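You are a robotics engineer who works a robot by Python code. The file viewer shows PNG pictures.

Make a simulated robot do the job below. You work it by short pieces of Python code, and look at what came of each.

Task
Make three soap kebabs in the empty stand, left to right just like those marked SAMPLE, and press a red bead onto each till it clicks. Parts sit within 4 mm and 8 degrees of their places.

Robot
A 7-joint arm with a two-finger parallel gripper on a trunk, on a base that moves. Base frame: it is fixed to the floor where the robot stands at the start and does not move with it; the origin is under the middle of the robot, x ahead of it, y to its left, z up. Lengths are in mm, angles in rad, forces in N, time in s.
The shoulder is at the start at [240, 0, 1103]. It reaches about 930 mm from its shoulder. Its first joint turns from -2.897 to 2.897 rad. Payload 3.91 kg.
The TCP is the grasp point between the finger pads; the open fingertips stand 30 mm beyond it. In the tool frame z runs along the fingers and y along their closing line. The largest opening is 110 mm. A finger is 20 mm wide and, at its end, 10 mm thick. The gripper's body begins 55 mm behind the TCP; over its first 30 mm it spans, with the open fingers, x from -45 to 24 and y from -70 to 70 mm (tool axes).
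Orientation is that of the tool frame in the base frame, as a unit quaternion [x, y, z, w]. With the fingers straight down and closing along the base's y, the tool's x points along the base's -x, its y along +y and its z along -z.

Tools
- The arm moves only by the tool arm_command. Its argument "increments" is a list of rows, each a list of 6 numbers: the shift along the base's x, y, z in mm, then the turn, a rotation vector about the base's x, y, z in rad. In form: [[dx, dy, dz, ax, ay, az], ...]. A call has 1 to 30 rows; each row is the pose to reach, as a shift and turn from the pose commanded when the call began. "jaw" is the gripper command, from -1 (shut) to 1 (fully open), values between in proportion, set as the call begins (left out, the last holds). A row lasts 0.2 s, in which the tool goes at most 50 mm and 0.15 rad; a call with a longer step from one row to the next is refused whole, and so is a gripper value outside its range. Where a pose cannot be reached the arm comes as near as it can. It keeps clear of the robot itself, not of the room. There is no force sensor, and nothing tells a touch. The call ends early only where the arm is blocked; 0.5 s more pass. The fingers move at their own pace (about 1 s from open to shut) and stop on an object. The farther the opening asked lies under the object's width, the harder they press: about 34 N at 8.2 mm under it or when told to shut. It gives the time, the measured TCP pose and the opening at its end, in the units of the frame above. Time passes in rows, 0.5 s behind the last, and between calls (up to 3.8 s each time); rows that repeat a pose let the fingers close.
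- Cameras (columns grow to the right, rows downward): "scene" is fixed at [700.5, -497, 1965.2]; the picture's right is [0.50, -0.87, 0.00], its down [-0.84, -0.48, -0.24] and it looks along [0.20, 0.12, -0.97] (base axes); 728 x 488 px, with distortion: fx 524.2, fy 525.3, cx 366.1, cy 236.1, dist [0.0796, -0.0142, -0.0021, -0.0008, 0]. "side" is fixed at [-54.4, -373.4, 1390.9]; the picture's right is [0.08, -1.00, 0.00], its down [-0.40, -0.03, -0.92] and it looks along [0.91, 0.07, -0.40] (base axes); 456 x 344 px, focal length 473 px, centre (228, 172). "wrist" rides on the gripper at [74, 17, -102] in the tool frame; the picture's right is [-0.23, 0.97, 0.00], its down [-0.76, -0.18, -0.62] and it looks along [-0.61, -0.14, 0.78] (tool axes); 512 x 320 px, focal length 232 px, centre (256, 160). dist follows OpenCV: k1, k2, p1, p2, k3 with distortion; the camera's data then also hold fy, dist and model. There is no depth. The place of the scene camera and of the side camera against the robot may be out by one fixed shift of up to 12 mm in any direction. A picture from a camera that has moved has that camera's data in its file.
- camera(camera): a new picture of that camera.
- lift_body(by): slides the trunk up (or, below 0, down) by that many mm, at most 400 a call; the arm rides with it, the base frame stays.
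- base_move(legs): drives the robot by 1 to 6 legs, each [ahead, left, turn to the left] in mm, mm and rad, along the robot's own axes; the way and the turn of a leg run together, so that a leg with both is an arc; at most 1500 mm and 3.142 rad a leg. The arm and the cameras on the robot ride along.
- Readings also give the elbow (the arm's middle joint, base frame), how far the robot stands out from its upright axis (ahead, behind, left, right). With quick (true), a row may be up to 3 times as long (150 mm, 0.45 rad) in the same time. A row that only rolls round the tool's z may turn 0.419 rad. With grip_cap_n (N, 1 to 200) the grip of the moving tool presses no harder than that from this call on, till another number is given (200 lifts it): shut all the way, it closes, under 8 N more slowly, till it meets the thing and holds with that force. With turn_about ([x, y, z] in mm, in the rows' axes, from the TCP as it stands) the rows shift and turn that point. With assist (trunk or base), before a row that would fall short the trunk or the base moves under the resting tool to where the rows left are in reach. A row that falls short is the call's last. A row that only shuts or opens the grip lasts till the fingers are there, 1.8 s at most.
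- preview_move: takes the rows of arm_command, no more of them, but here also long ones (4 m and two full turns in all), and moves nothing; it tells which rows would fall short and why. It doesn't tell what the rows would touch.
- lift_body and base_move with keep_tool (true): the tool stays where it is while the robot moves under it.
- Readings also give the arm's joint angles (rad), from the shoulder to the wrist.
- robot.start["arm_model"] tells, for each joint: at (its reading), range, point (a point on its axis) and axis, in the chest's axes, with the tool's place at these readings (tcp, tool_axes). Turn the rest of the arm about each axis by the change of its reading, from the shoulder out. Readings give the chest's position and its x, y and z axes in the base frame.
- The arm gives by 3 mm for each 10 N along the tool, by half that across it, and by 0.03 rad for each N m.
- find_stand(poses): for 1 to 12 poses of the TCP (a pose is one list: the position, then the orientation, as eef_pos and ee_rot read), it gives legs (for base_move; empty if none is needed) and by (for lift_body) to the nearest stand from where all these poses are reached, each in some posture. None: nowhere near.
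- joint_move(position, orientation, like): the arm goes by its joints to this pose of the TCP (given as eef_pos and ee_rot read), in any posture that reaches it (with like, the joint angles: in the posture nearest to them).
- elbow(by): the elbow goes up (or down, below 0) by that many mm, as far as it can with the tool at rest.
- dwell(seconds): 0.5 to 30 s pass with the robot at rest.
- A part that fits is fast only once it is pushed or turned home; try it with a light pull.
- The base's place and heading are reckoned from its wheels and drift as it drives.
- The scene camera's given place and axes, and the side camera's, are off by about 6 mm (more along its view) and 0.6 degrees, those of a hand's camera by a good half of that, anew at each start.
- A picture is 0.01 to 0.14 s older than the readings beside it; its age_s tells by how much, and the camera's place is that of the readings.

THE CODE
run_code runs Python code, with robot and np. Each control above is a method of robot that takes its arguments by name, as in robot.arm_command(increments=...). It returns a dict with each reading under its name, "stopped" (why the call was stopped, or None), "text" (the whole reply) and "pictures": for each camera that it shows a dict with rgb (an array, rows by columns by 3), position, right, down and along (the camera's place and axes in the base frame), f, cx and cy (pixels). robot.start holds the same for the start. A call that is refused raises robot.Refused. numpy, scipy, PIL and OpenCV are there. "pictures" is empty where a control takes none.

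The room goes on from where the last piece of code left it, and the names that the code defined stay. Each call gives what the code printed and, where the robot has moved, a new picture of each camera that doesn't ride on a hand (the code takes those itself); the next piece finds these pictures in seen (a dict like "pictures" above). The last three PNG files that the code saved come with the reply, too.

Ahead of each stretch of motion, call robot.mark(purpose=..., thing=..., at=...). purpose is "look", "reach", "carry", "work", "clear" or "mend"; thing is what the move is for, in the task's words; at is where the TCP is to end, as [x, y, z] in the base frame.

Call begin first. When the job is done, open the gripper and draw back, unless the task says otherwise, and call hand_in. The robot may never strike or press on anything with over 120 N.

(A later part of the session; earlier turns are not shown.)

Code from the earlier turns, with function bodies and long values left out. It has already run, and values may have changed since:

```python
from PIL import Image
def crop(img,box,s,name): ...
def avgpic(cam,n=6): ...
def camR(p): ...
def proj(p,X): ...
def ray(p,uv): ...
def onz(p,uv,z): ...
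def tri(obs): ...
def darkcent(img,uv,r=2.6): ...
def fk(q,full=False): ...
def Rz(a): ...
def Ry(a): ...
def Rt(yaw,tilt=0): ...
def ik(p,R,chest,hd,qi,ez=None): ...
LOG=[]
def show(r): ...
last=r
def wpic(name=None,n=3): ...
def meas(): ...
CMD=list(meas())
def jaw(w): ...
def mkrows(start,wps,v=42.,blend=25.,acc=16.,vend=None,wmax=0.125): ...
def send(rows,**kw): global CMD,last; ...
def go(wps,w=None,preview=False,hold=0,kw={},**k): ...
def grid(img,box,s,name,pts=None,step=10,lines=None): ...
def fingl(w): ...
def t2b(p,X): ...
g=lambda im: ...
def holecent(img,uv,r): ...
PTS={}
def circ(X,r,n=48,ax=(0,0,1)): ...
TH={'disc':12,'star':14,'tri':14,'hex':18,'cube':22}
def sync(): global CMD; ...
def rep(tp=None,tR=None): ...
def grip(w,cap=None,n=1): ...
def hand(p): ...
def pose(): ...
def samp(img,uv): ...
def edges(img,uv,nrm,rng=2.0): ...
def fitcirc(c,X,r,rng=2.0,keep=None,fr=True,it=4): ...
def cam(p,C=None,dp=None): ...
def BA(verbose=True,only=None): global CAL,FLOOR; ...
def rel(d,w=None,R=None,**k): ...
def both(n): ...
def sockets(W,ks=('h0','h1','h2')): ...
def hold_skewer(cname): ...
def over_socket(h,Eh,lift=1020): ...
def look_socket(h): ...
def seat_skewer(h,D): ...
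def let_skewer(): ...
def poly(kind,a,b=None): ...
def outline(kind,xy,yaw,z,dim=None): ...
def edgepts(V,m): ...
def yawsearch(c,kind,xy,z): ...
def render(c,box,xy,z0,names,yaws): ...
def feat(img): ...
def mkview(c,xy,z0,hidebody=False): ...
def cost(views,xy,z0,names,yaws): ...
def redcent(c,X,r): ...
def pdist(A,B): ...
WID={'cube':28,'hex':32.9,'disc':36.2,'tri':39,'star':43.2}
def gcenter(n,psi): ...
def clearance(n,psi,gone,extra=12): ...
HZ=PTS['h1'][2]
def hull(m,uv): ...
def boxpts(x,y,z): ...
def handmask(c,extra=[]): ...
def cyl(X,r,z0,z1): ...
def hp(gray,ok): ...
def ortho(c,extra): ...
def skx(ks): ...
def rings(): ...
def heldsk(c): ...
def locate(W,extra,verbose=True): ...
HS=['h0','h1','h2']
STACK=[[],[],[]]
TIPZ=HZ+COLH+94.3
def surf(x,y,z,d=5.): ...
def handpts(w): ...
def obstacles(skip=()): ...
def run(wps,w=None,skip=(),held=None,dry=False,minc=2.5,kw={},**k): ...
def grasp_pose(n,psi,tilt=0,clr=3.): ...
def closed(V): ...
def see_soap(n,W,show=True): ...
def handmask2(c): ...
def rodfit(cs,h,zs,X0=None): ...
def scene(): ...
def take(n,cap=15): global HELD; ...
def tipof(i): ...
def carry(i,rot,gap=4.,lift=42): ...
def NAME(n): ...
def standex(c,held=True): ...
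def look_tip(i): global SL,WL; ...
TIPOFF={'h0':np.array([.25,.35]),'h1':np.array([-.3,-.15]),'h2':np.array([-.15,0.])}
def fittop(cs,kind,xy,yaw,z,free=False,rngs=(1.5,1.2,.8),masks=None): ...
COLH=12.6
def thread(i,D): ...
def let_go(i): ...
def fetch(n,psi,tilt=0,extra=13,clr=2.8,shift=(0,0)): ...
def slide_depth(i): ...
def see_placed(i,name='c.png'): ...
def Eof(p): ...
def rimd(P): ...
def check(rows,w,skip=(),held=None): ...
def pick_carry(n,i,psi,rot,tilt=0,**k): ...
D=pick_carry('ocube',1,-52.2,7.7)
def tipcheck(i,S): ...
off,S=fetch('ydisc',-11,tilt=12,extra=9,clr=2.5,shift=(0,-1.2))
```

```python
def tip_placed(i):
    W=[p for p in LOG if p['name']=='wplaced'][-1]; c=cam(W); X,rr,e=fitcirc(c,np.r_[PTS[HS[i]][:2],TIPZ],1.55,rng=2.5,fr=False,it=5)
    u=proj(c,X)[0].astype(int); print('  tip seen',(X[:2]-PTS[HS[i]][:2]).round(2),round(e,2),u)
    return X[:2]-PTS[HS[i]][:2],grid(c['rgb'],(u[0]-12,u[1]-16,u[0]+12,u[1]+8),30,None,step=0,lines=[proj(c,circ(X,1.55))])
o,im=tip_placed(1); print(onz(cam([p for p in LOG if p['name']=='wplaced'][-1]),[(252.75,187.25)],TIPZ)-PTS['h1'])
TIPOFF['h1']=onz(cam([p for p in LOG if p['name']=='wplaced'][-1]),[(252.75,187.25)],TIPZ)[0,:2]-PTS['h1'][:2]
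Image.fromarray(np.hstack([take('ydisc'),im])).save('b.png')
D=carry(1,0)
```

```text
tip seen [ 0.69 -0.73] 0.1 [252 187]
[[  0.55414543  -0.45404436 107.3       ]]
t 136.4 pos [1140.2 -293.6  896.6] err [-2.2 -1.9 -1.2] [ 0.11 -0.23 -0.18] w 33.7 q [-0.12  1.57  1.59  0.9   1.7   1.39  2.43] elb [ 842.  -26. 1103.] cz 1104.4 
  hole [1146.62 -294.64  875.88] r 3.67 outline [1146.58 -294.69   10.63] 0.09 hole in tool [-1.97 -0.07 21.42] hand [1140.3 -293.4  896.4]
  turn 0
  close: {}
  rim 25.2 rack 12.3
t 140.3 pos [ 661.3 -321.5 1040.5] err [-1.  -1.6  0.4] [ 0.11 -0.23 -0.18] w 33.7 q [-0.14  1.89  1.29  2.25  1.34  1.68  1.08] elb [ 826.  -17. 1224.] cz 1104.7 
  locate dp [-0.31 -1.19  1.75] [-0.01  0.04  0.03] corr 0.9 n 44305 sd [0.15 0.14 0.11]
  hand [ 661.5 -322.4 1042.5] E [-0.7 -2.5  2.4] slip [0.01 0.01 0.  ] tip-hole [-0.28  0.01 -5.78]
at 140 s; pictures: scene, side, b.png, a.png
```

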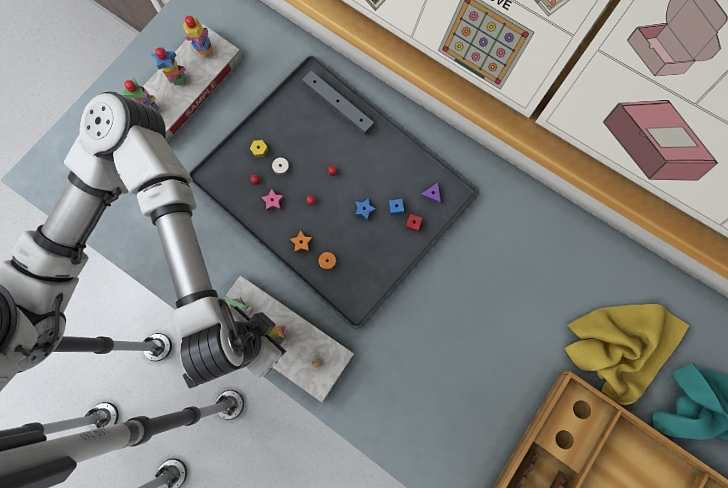

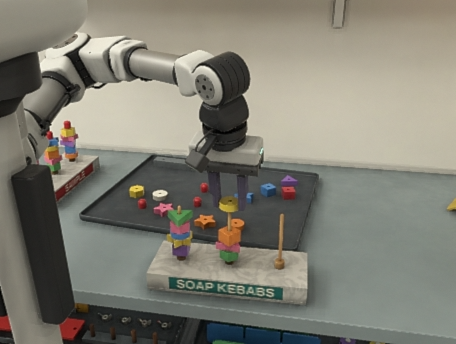

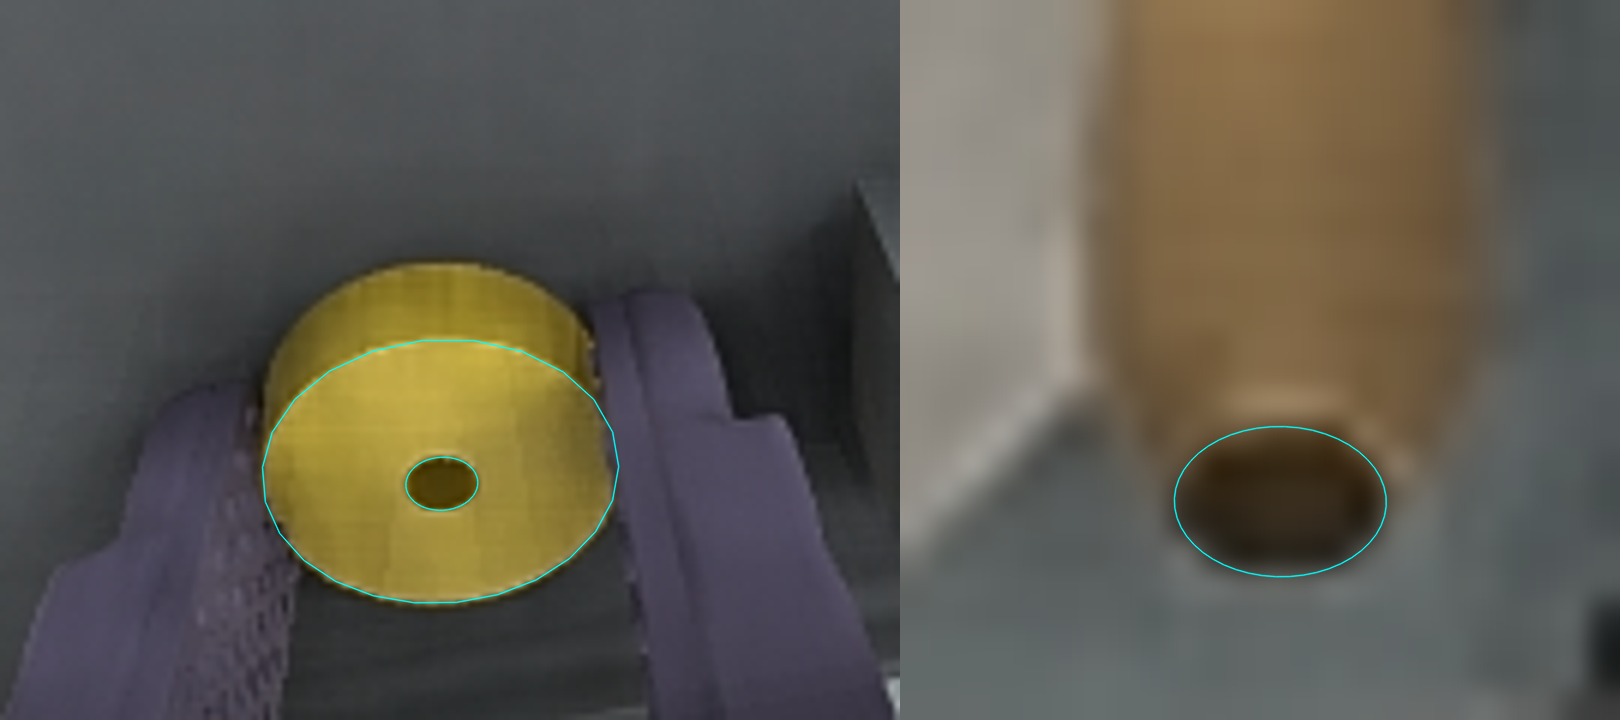

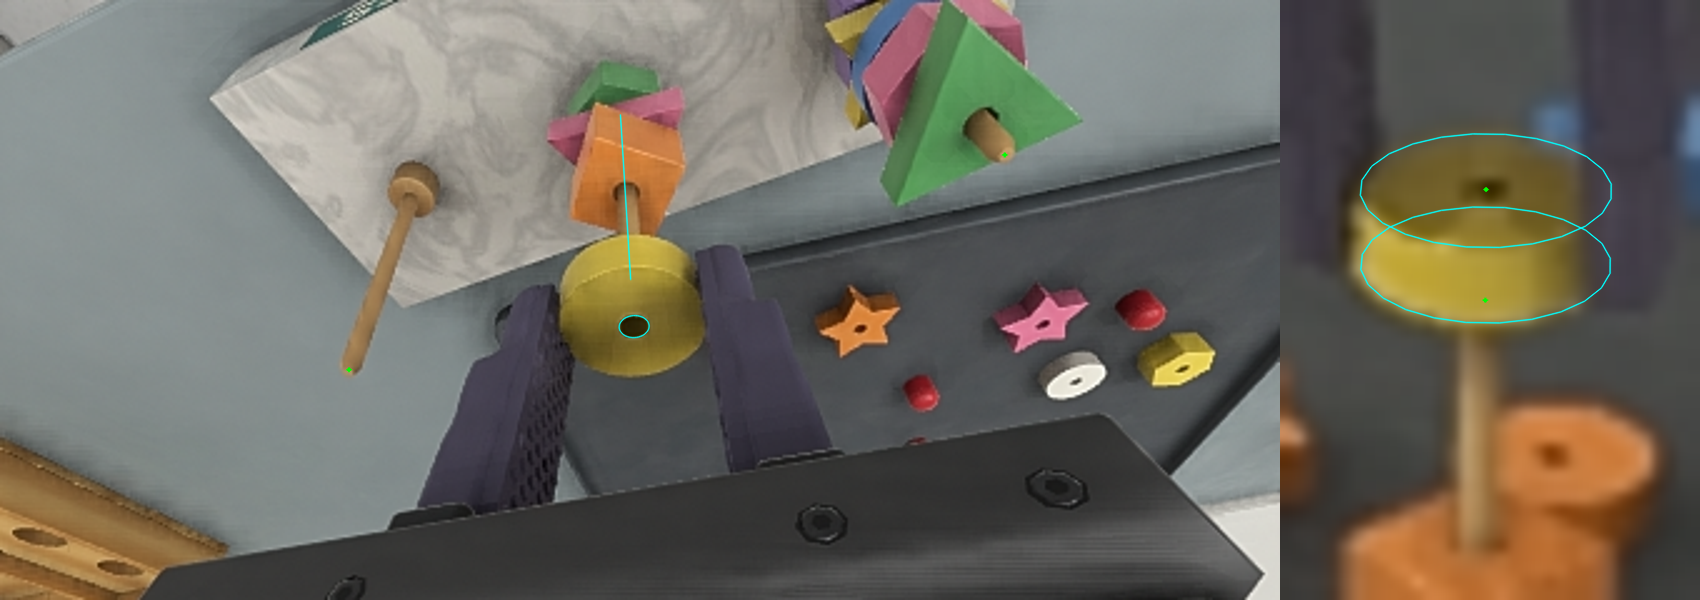

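```python
thread(1,D+[-.3,.4,0])
TIPZ=HZ+107.7
def pick_carry(n,i,psi,rot,tilt=0,**k):
    o=tip_placed(i)[0] if len(STACK[i])>=3 else None
    off,S=fetch(n,psi,tilt,**k); r_=tipcheck(i,S)
    assert abs(last['eef_pos'][2]-CMD[0][2])<3.2, 'hand is held up'
    assert abs(off[1])<3.5 and abs(off[0])<6
    est=np.clip(r_[1],-1.5,1.5)*(.8 if r_[2]>8 else .5)
    if o is not None and np.abs(o).max()<1.6: est=.65*o+.35*est
    TIPOFF[HS[i]]=est; print('  tip used',est.round(2))
    Image.fromarray(take(n)).save('b.png'); assert abs(last['width']-WID[n[1:]])<3
    return carry(i,rot)
D=pick_carry('bstar',1,-8.9,14.4)
```

```text
t 142.0 pos [ 660.6 -320.8  996.8] err [-1.1 -1.4  1.1] [-0.01 -0.34 -0.19] w 33.7 q [-0.13  1.84  1.39  2.3   1.44  1.64  1.04] elb [ 831.  -20. 1204.] cz 1101.7 
  locate dp [-0.33 -0.52  0.03] [-0.03  0.04  0.1 ] corr 0.87 n 47613 sd [0.11 0.1  0.1 ]
  down: hole off [-0.75 -0.08] gap 0.8 slip [ 0.17 -0.03] 0.13 E [-1.8 -2.6  1.1]
t 142.8 pos [ 661.1 -321.1  993.8] err [-0.6 -1.7 -1.9] [-0.01 -0.34 -0.19] w 46.0 q [-0.13  1.84  1.39  2.3   1.44  1.63  1.04] elb [ 831.  -20. 1204.] cz 1101.5 
  locate dp [-0.45 -1.27  0.55] [-0.01  0.03 -0.01] corr 0.86 n 45877 sd [0.11 0.1  0.1 ]
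  placed ydisc [ 0.88 -0.24] yaw off -0.7 0.14 hand [ 660.3 -322.1  995.3]
  tip seen [0.93 0.1 ] 0.21 [257 170]
  close: {('fing', 'ocube'): 8.7}
  rim 99 rack 99
t 146.1 pos [ 987.5 -330.1  896.4] err [-1.  -2.  -0.1] [ 0.11 -0.01 -0.39] w 55.8 q [-0.2   1.58  1.58  1.36  1.56  1.56  2.03] elb [ 846.    4. 1106.] cz 1101.6 
  hole [ 986.63 -333.53  877.88] r 3.8 outline [ 986.63 -333.5     8.83] 0.13 hole in tool [ 0.23 -4.05 18.89] hand [ 987.5 -329.6  896.8]
  grasp point in tool [ 0.3 -0.5 18.9]
  rod (array([-0.  ,  0.04]), array([-0.04,  0.53]), 2)
  tip used [0.6  0.16]
t 147.5 pos [ 987.6 -330.1  896.3] err [-0.9 -2.  -0.2] [ 0.11 -0.12 -0.39] w 42.4 q [-0.2   1.58  1.58  1.36  1.56  1.56  2.03] elb [ 846.    4. 1106.] cz 1101.6 
  hole [ 986.79 -332.81  877.88] r 3.83 outline [ 986.78 -332.91    8.85] 0.1 hole in tool [ 0.32 -3.33 18.8 ] hand [ 987.6 -329.6  896.7]
  turn 14.6
  close: {('held', 'h1'): 10.7}
  rim 99 rack 99
t 150.7 pos [ 665.5 -320.  1040.1] err [-3.  -2.8 -0.7] [-0.23  0.1  -0.48] w 42.3 q [-0.2   1.84  1.29  2.16  1.2   1.64  0.91] elb [ 831.    2. 1204.] cz 1102.7 
  locate dp [ 0.73 -0.77  0.24] [0.04 0.02 0.03] corr 0.89 n 56229 sd [0.15 0.14 0.1 ]
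  hand [ 667.  -320.6 1041.2] E [-1.5 -3.4  0.3] slip [ 0.06 -0.08  0.  ] tip-hole [ 0.66  1.06 -3.76]
  yaw off -0.1
at 151 s; pictures: scene, side, c.png, b.png, a.png
```

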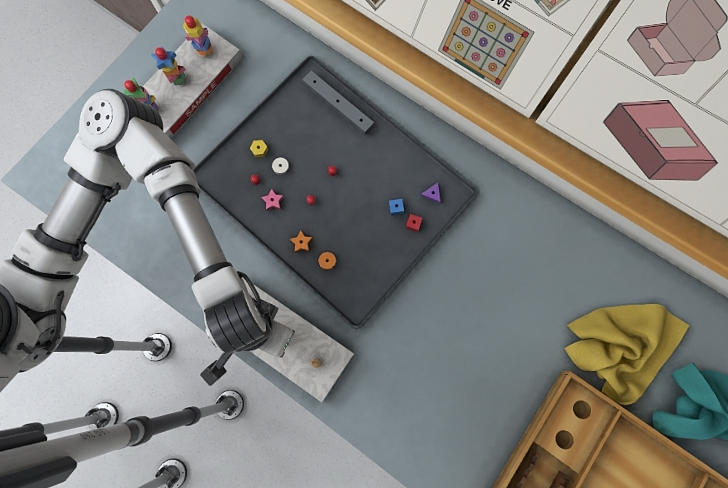

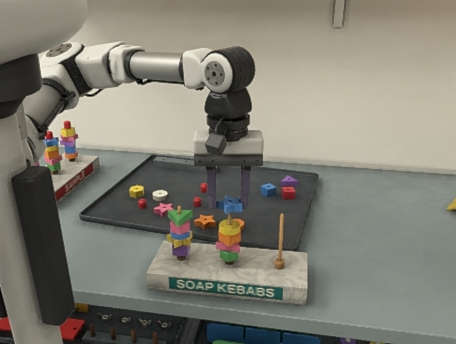

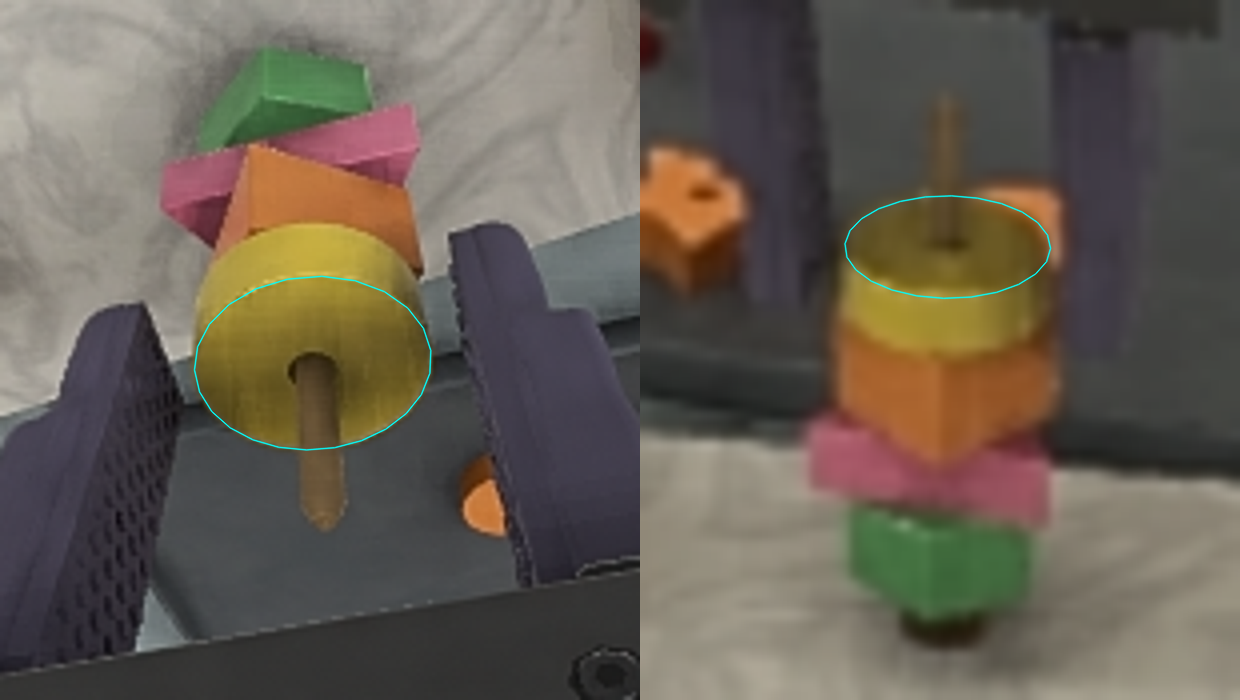

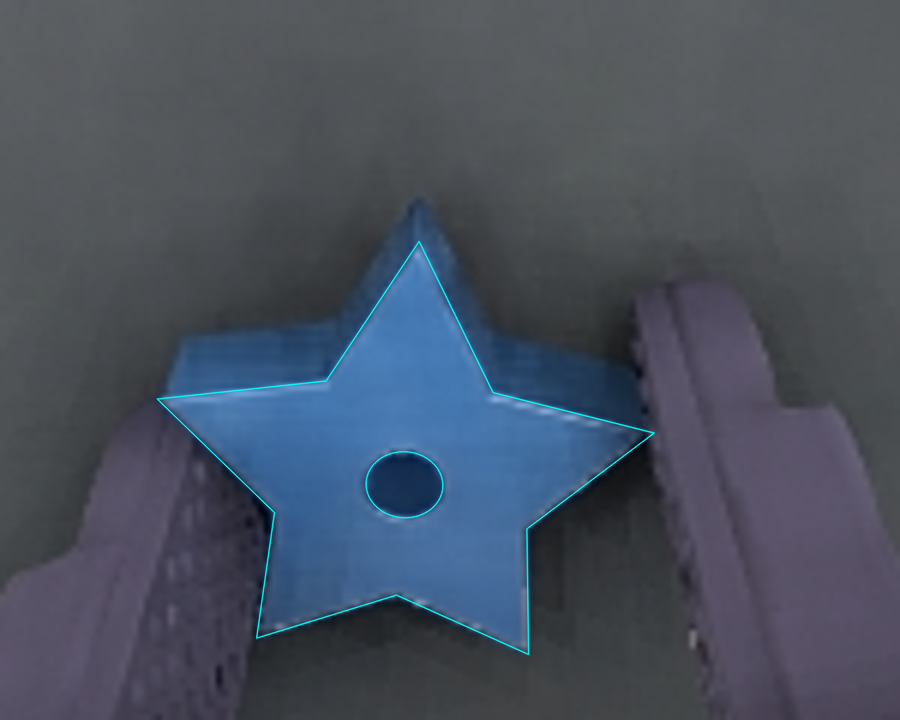

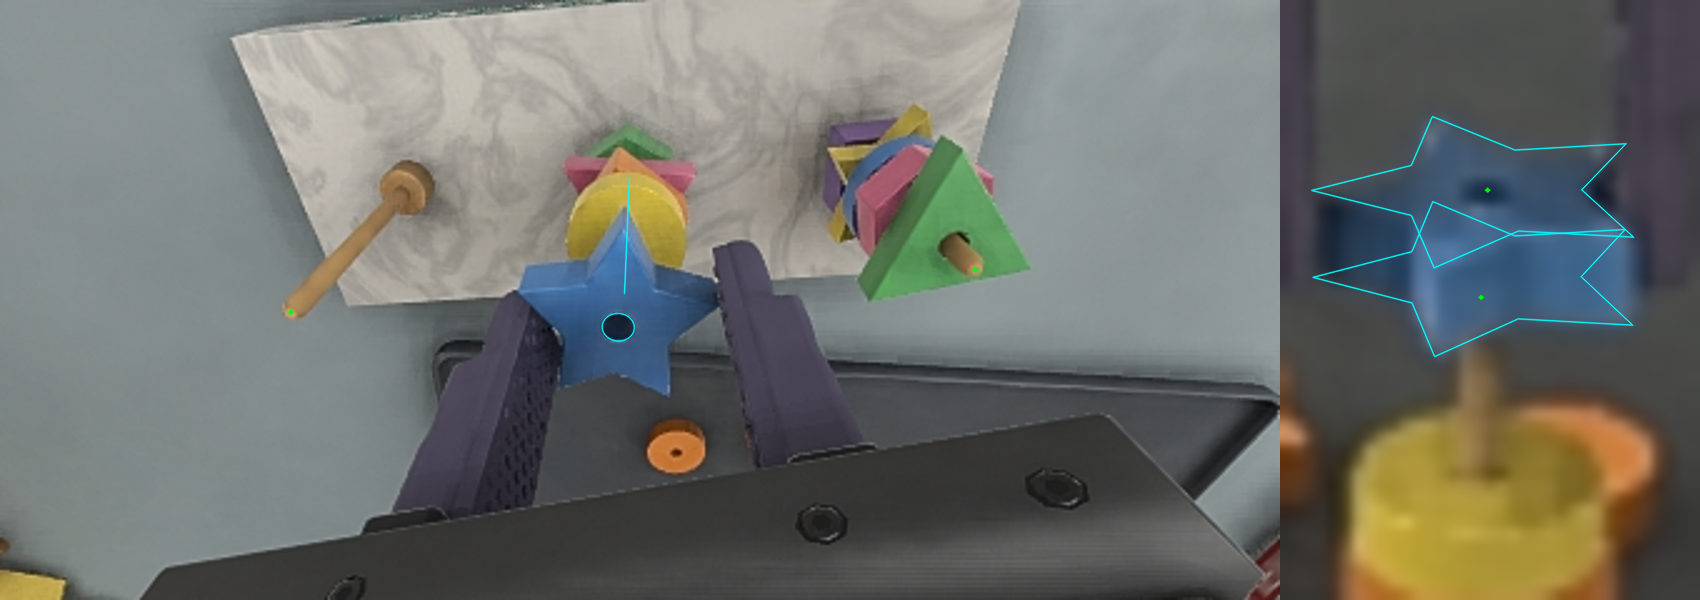

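```python
thread(1,D+[-.1,0,0])
TIP1=tip_placed(1)[0]
D=pick_carry('odisc',2,35,0)
```

```text
t 152.2 pos [ 668.1 -316.1 1011.2] err [-1.  -0.   1.3] [-0.23  0.1  -0.48] w 42.4 q [-0.2   1.8   1.35  2.2   1.26  1.6   0.91] elb [ 834.    3. 1191.] cz 1102.7 
  locate dp [-0.29 -1.7   0.19] [-0.01  0.03  0.04] corr 0.87 n 55111 sd [0.12 0.11 0.1 ]
  down: hole off [1.12 1.44] gap 2.9 slip [ 0.08 -0.21] 0.19 E [-0.9 -2.2  1.2]
t 153.2 pos [ 668.2 -316.3 1011.4] err [-0.9 -0.2  1.5] [-0.23  0.1  -0.48] w 54.4 q [-0.2   1.8   1.35  2.2   1.26  1.6   0.91] elb [ 834.    3. 1191.] cz 1102.7 
  locate dp [-0.33 -1.5  -0.04] [-0.01  0.02  0.05] corr 0.87 n 53571 sd [0.12 0.11 0.1 ]
  placed bstar [1.49 0.6 ] yaw off 0.5 0.14 hand [ 668.2 -318.4 1011.1]
  tip seen [0.63 0.29] 0.14 [244 141]
  close: {('fing', 'ydisc'): 6.8, ('fing', 'ostar'): 11.8}
  rim 17.9 rack 99
t 155.9 pos [ 850.1 -322.4  895.9] err [-0.1 -2.2 -0.4] [ 0.04  0.25 -0.09] w 54.4 q [-0.3   1.64  1.62  1.84  1.52  1.5   0.88] elb [ 845.   37. 1128.] cz 1103.2 
  hole [ 849.16 -321.13  875.88] r 3.68 outline [ 849.17 -321.2     6.27] 0.1 hole in tool [ 0.2   1.14 20.12] hand [ 850. -322.  896.]
  grasp point in tool [ 0.2  1.1 20.1]
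  rod (array([-0.39, -0.19]), array([-0.2 ,  0.08]), 33)
  tip used [-0.16  0.06]
t 157.6 pos [ 850.  -322.3  896.1] err [-0.2 -2.1 -0.2] [ 0.04  0.25 -0.09] w 33.8 q [-0.3   1.64  1.62  1.84  1.52  1.5   0.88] elb [ 845.   37. 1128.] cz 1103.2 
  hole [ 849.88 -321.89  875.88] r 3.66 outline [ 849.82 -321.94    6.68] 0.09 hole in tool [ 3.000e-02 -2.000e-02  2.033e+01] hand [ 850.  -321.9  896.2]
  turn 0
  close: {}
  rim 27.7 rack 99
t 160.6 pos [ 661.8 -412.9 1040.4] err [ 0.5 -2.2  0.1] [ 0.04  0.25 -0.09] w 33.8 q [0.06 1.88 1.41 1.89 1.23 1.62 0.43] elb [ 813.  -86. 1219.] cz 1103.2 
  locate dp [-0.04 -1.2  -0.17] [ 0.06 -0.01  0.03] corr 0.89 n 46302 sd [0.17 0.12 0.14]
  hand [ 661.  -413.7 1040.4] E [-0.3 -3.   0.1] slip [0.05 0.04 0.  ] tip-hole [-0.56  0.38 -3.47]
at 161 s; pictures: scene, side, c.png, b.png, a.png
```

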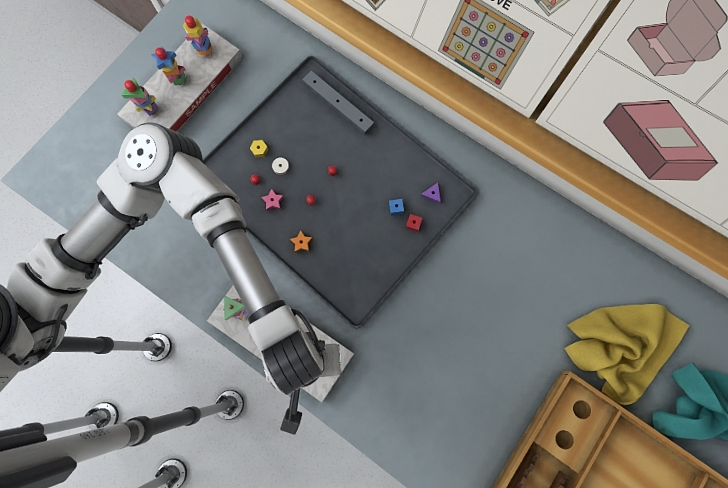

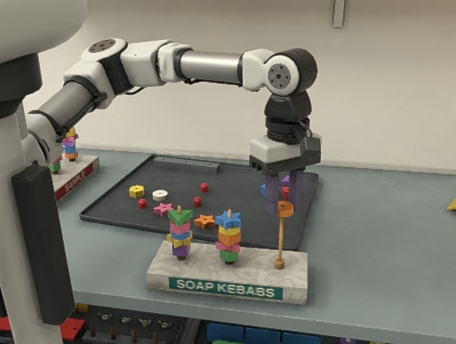

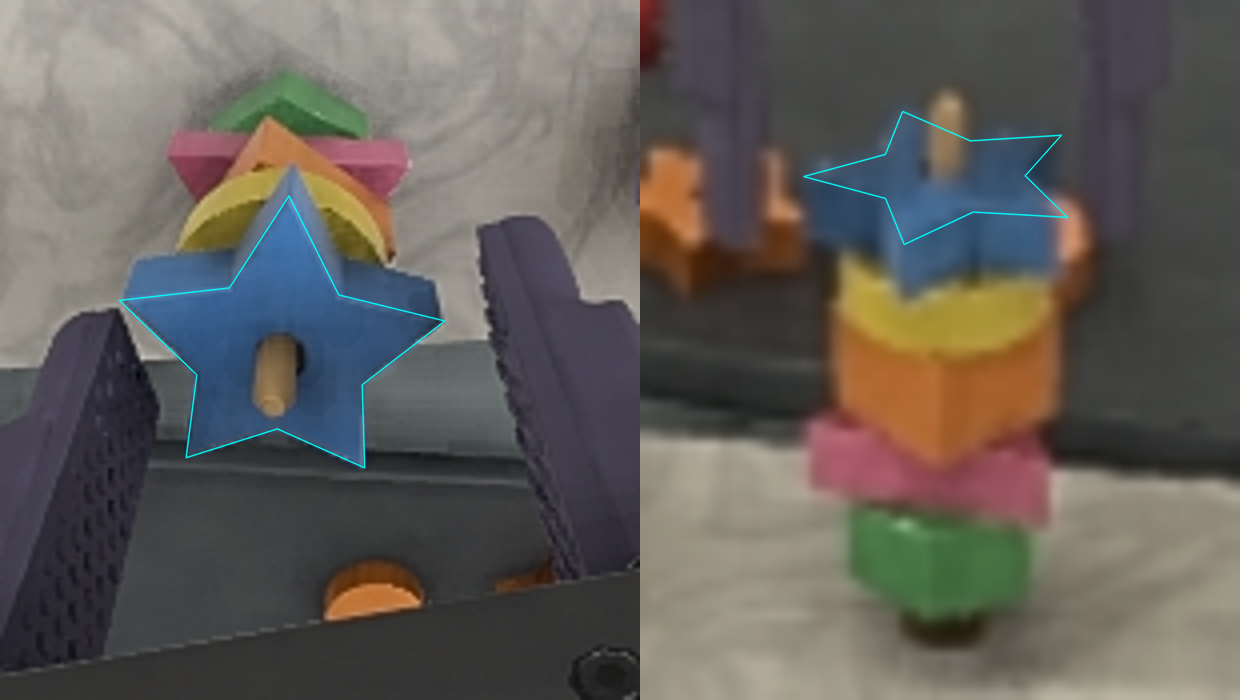

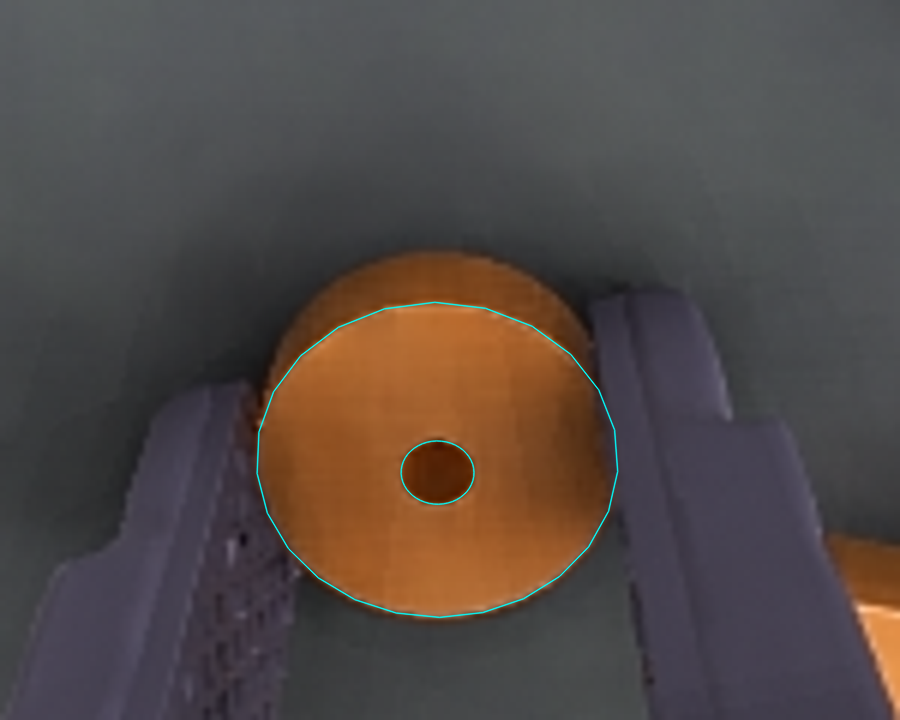

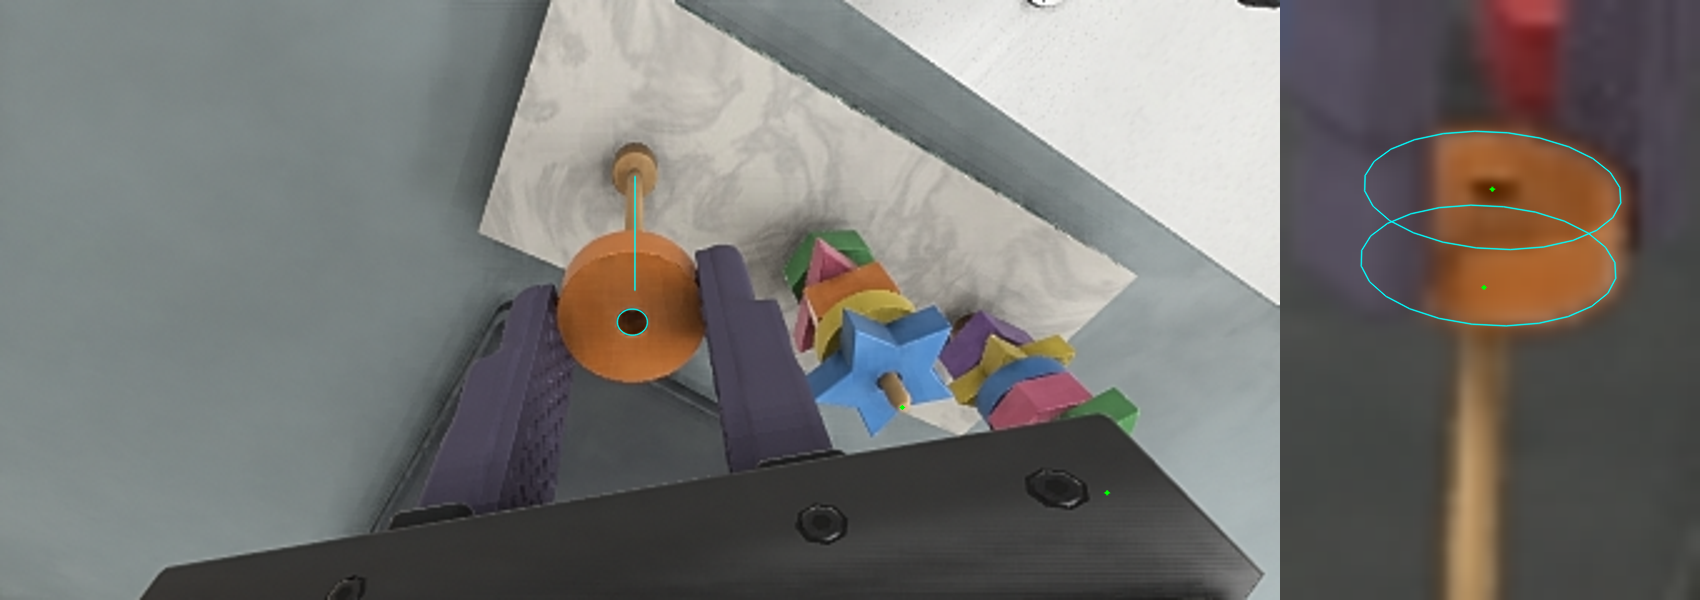

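```python
thread(2,D)
D=pick_carry('bcube',2,38.2,-17.7)
```

```text
t 162.8 pos [ 660.1 -412.   955. ] err [-0.7 -2.   0.5] [ 0.04  0.25 -0.09] w 33.8 q [0.06 1.77 1.56 1.97 1.38 1.51 0.39] elb [ 826.  -90. 1174.] cz 1103.4 
  locate dp [-0.83 -1.4  -0.41] [ 0.04 -0.03 -0.06] corr 0.84 n 38372 sd [0.09 0.07 0.14]
  down: hole off [-0.99  1.03] gap 12.5 slip [-0.  -0.1] 0.09 E [-1.2 -2.2 -0.2]
t 163.6 pos [ 660.1 -412.4  955.3] err [-0.7 -2.4  0.8] [ 0.04  0.25 -0.09] w 45.7 q [0.06 1.77 1.56 1.96 1.38 1.51 0.39] elb [ 827.  -90. 1176.] cz 1103.4 
  locate dp [-0.88 -1.44 -0.56] [ 0.05 -0.02 -0.04] corr 0.84 n 38073 sd [0.09 0.07 0.14]
  placed odisc [0.37 0.38] yaw off 0.8 0.19 hand [ 659.6 -412.7  954.6]
  close: {('body', 'h2'): 5.5, ('fing', 'rcube'): 10.5, ('body', 'h1'): 10.6}
  rim 67.8 rack 99
t 167.3 pos [1024.8 -391.8  896. ] err [-0.5 -1.5 -0.5] [-0.11 -0.04 -0.28] w 45.7 q [0.04 1.61 1.65 0.96 1.5  1.53 1.36] elb [ 834.  -86. 1112.] cz 1103.4 
  hole [1025.03 -392.14  885.88] r 3.84 outline [1024.82 -391.98   83.02] 0.23 hole in tool [0.58 0.15 9.99] hand [1025.6 -391.9  895.9]
  grasp point in tool [ 0.6  0.1 10. ]
  rod (array([0.  , 0.02]), array([0.01, 0.16]), 16)
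  tip used [0.01 0.13]
t 169.1 pos [1024.9 -392.   896. ] err [-0.4 -1.7 -0.5] [-0.11 -0.04 -0.28] w 27.8 q [0.04 1.61 1.65 0.96 1.5  1.53 1.36] elb [ 834.  -86. 1112.] cz 1103.4 
  hole [1025.37 -392.37  885.88] r 3.77 outline [1025.24 -392.47   82.72] 0.14 hole in tool [ 0.37 -0.06 10.04] hand [1025.6 -392.1  895.9]
  turn -17.2
  close: {('fing', 'rcube'): 10.5, ('held', 'rcube'): 11.6}
  rim 75.3 rack 99
t 172.5 pos [ 660.1 -413.8 1041.1] err [-1.7 -3.3  1.1] [ 0.02 -0.11 -0.25] w 27.6 q [0.06 1.86 1.4  1.9  1.24 1.63 0.66] elb [ 818.  -86. 1214.] cz 1103.4 
  locate dp [ 0.27 -0.74  0.08] [ 0.07 -0.01  0.06] corr 0.84 n 45330 sd [0.17 0.14 0.16]
  hand [ 660.2 -413.5 1040.5] E [-1.6 -3.   0.5] slip [-0.1  -0.04  0.  ] tip-hole [ 0.76  0.52 -3.88]
  yaw off 0.1
at 173 s; pictures: scene, side, c.png, b.png, a.png
```

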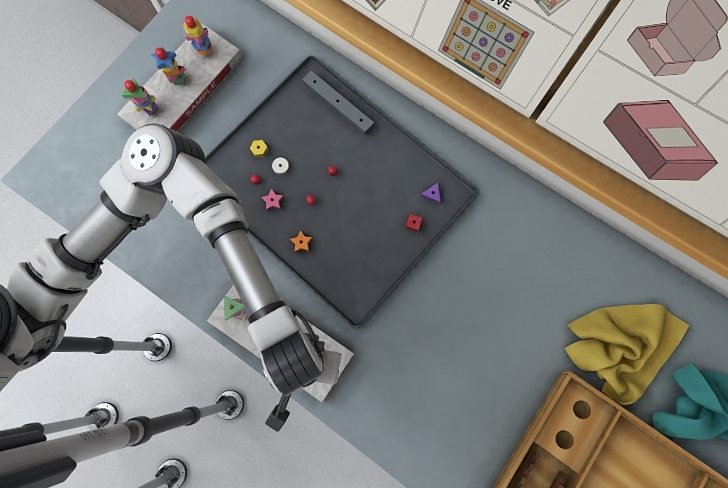

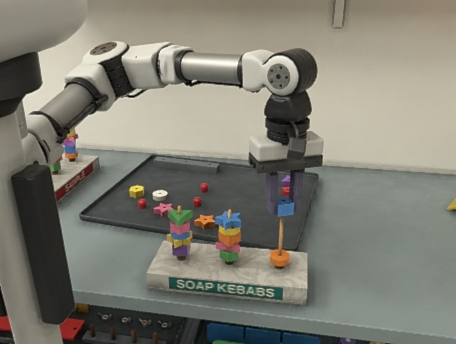

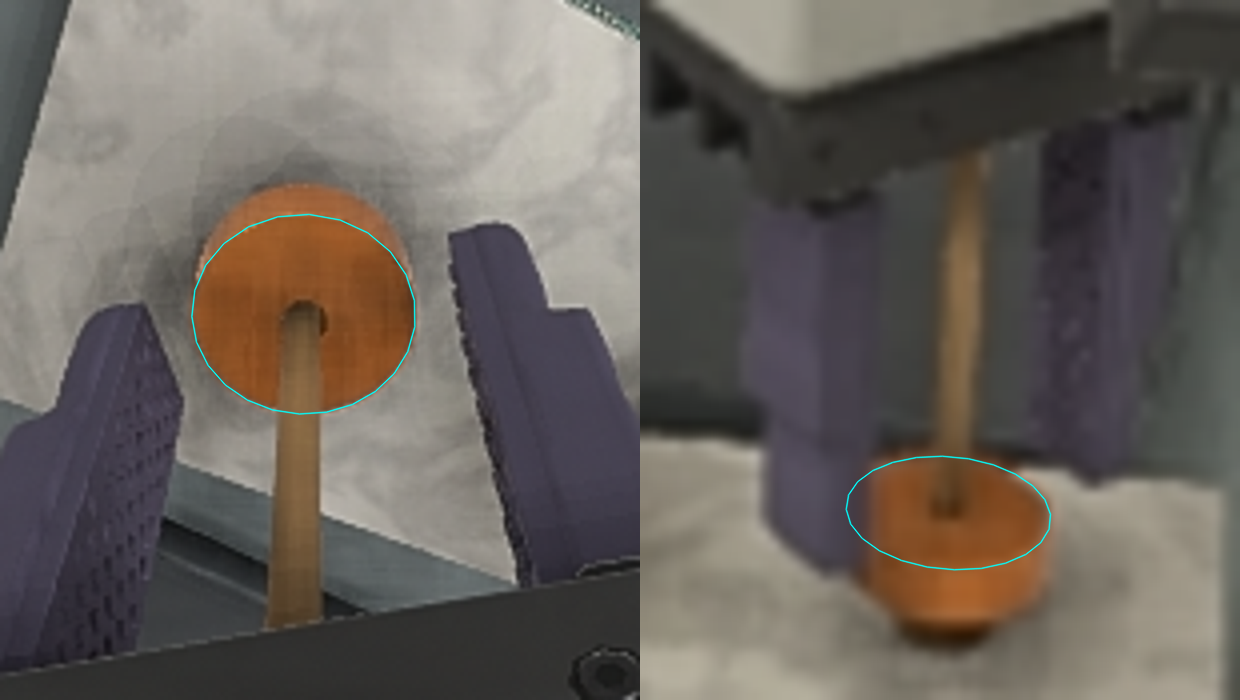

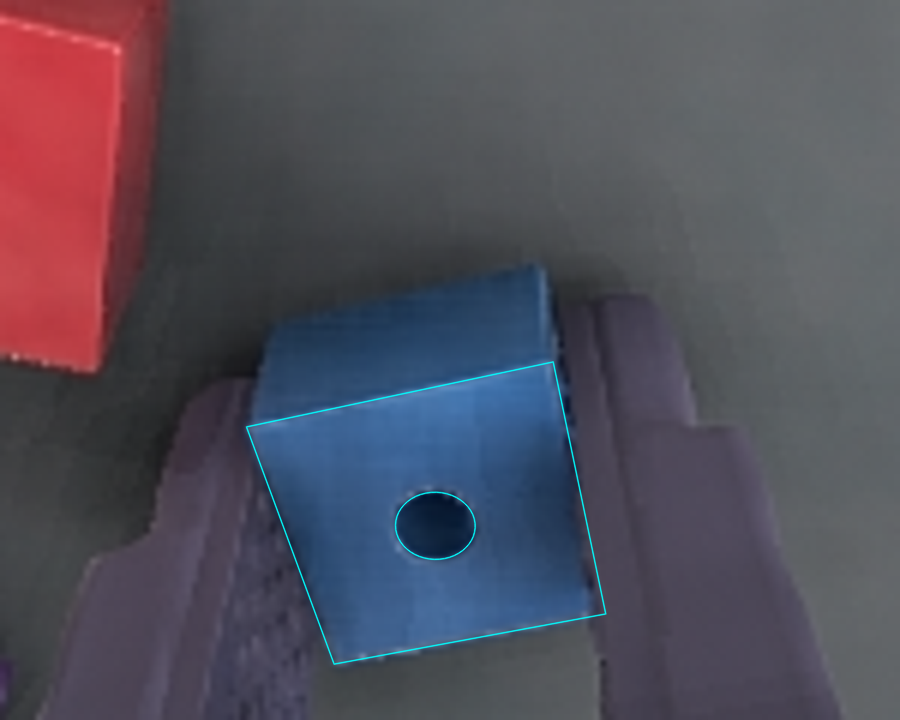

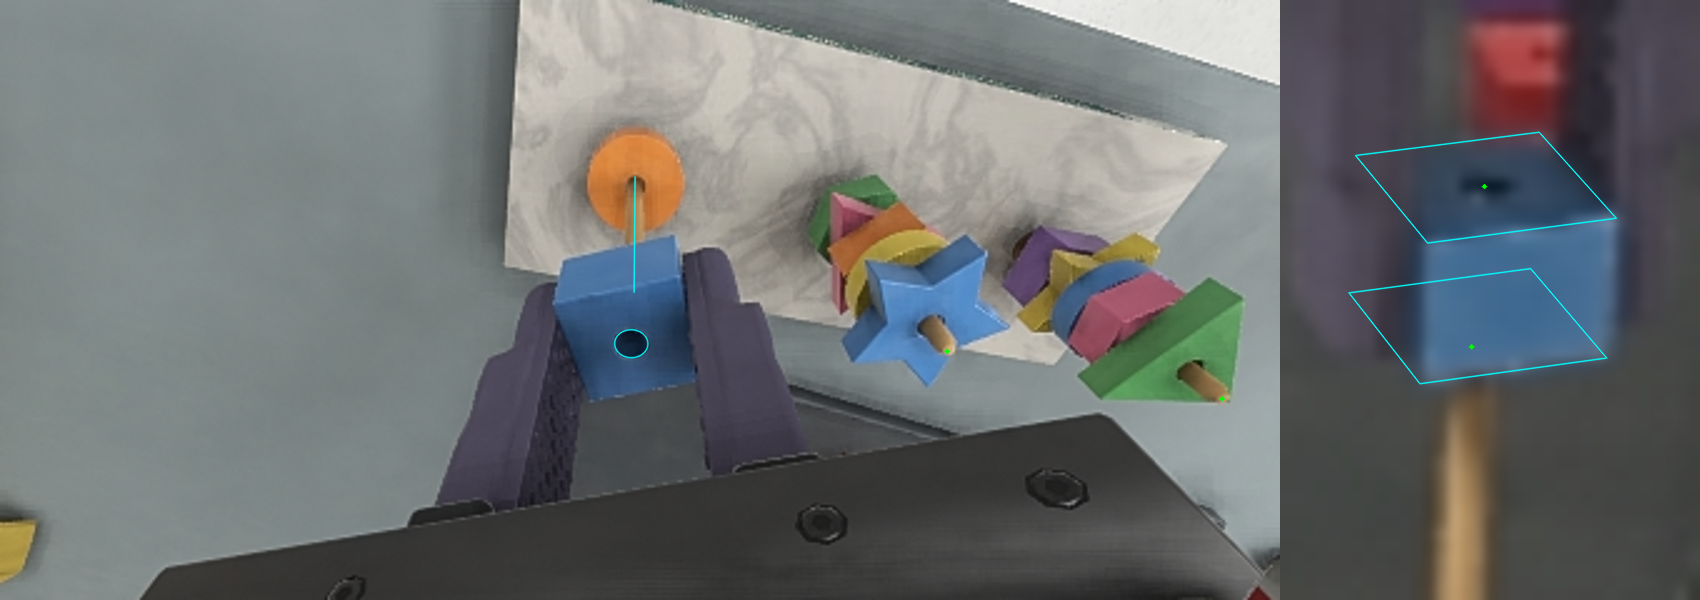

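```python
thread(2,D+[0,-.15,0])
D=pick_carry('vtri',2,-23.9,9.4,tilt=18,clr=2.3)
```

```text
t 174.7 pos [ 661.2 -411.1  955.8] err [-1.5 -1.2  0.7] [ 0.02 -0.11 -0.25] w 27.6 q [0.06 1.76 1.55 1.96 1.39 1.52 0.64] elb [ 825.  -91. 1173.] cz 1103.4 
  locate dp [ 0.07 -1.75  0.31] [ 0.04 -0.03  0.05] corr 0.8 n 37907 sd [0.1  0.08 0.17]
  down: hole off [0.23 0.56] gap 1.8 slip [0.04 0.01] 0.1 E [-1.6 -2.7  0.3]
t 175.5 pos [ 661.1 -411.1  955.8] err [-1.6 -1.2  0.7] [ 0.02 -0.11 -0.25] w 39.3 q [0.06 1.76 1.55 1.96 1.39 1.52 0.64] elb [ 825.  -91. 1173.] cz 1103.4 
  locate dp [-0.34 -1.81 -0.19] [ 0.03 -0.01  0.06] corr 0.81 n 35831 sd [0.1  0.08 0.17]
  placed bcube [0.54 0.6 ] yaw off -0.6 0.21 hand [ 660.6 -412.7  954.8]
  close: {('body', 'h2'): 6.1, ('fing', 'odisc'): 8.6, ('body', 'h1'): 10.3}
  rim 17.7 rack 99
t 179.5 pos [1082.6 -450.5  896.6] err [-0.1 -3.6 -1.1] [ 0.06 -0.13 -0.27] w 52.2 q [0.16 1.59 1.66 0.8  1.7  1.27 2.46] elb [ 819. -129. 1106.] cz 1103.4 
  hole [1091.15 -445.35  877.88] r 3.78 outline [1090.97 -445.14    6.13] 0.09 hole in tool [ 0.21  7.71 19.62] hand [1082.6 -450.   896.6]
  grasp point in tool [ 0.2  1.2 19.6]
  rod (array([-0.17, -0.01]), array([-0.06,  0.18]), 22)
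  tip used [-0.05  0.14]
t 181.0 pos [1082.3 -450.6  896.7] err [-0.4 -3.7 -1. ] [ 0.06 -0.13 -0.27] w 38.5 q [0.16 1.59 1.66 0.8  1.7  1.27 2.45] elb [ 819. -129. 1106.] cz 1103.4 
  hole [1091.32 -447.13  877.88] r 3.76 outline [1091.04 -447.04    5.8 ] 0.08 hole in tool [-0.77  6.33 20.05] hand [1082.4 -450.1  896.7]
  turn 9.7
  close: {}
  rim 24.5 rack 99
t 184.8 pos [ 652.4 -417.7 1041.5] err [-0.8 -2.7  0.7] [-0.05 -0.2  -0.33] w 38.5 q [0.13 1.95 1.44 2.02 1.46 1.66 1.12] elb [ 801. -106. 1240.] cz 1103.7 
  locate dp [-0.06 -1.86  1.01] [-0.02 -0.01 -0.02] corr 0.85 n 12678 sd [0.27 0.2  0.35]
  hand [ 652.6 -419.3 1041.7] E [-0.6 -4.3  0.9] slip [-0.1  -0.02  0.  ] tip-hole [-0.38  1.84 -4.29]
  yaw off -0.0
at 185 s; pictures: scene, side, c.png, b.png, a.png
```

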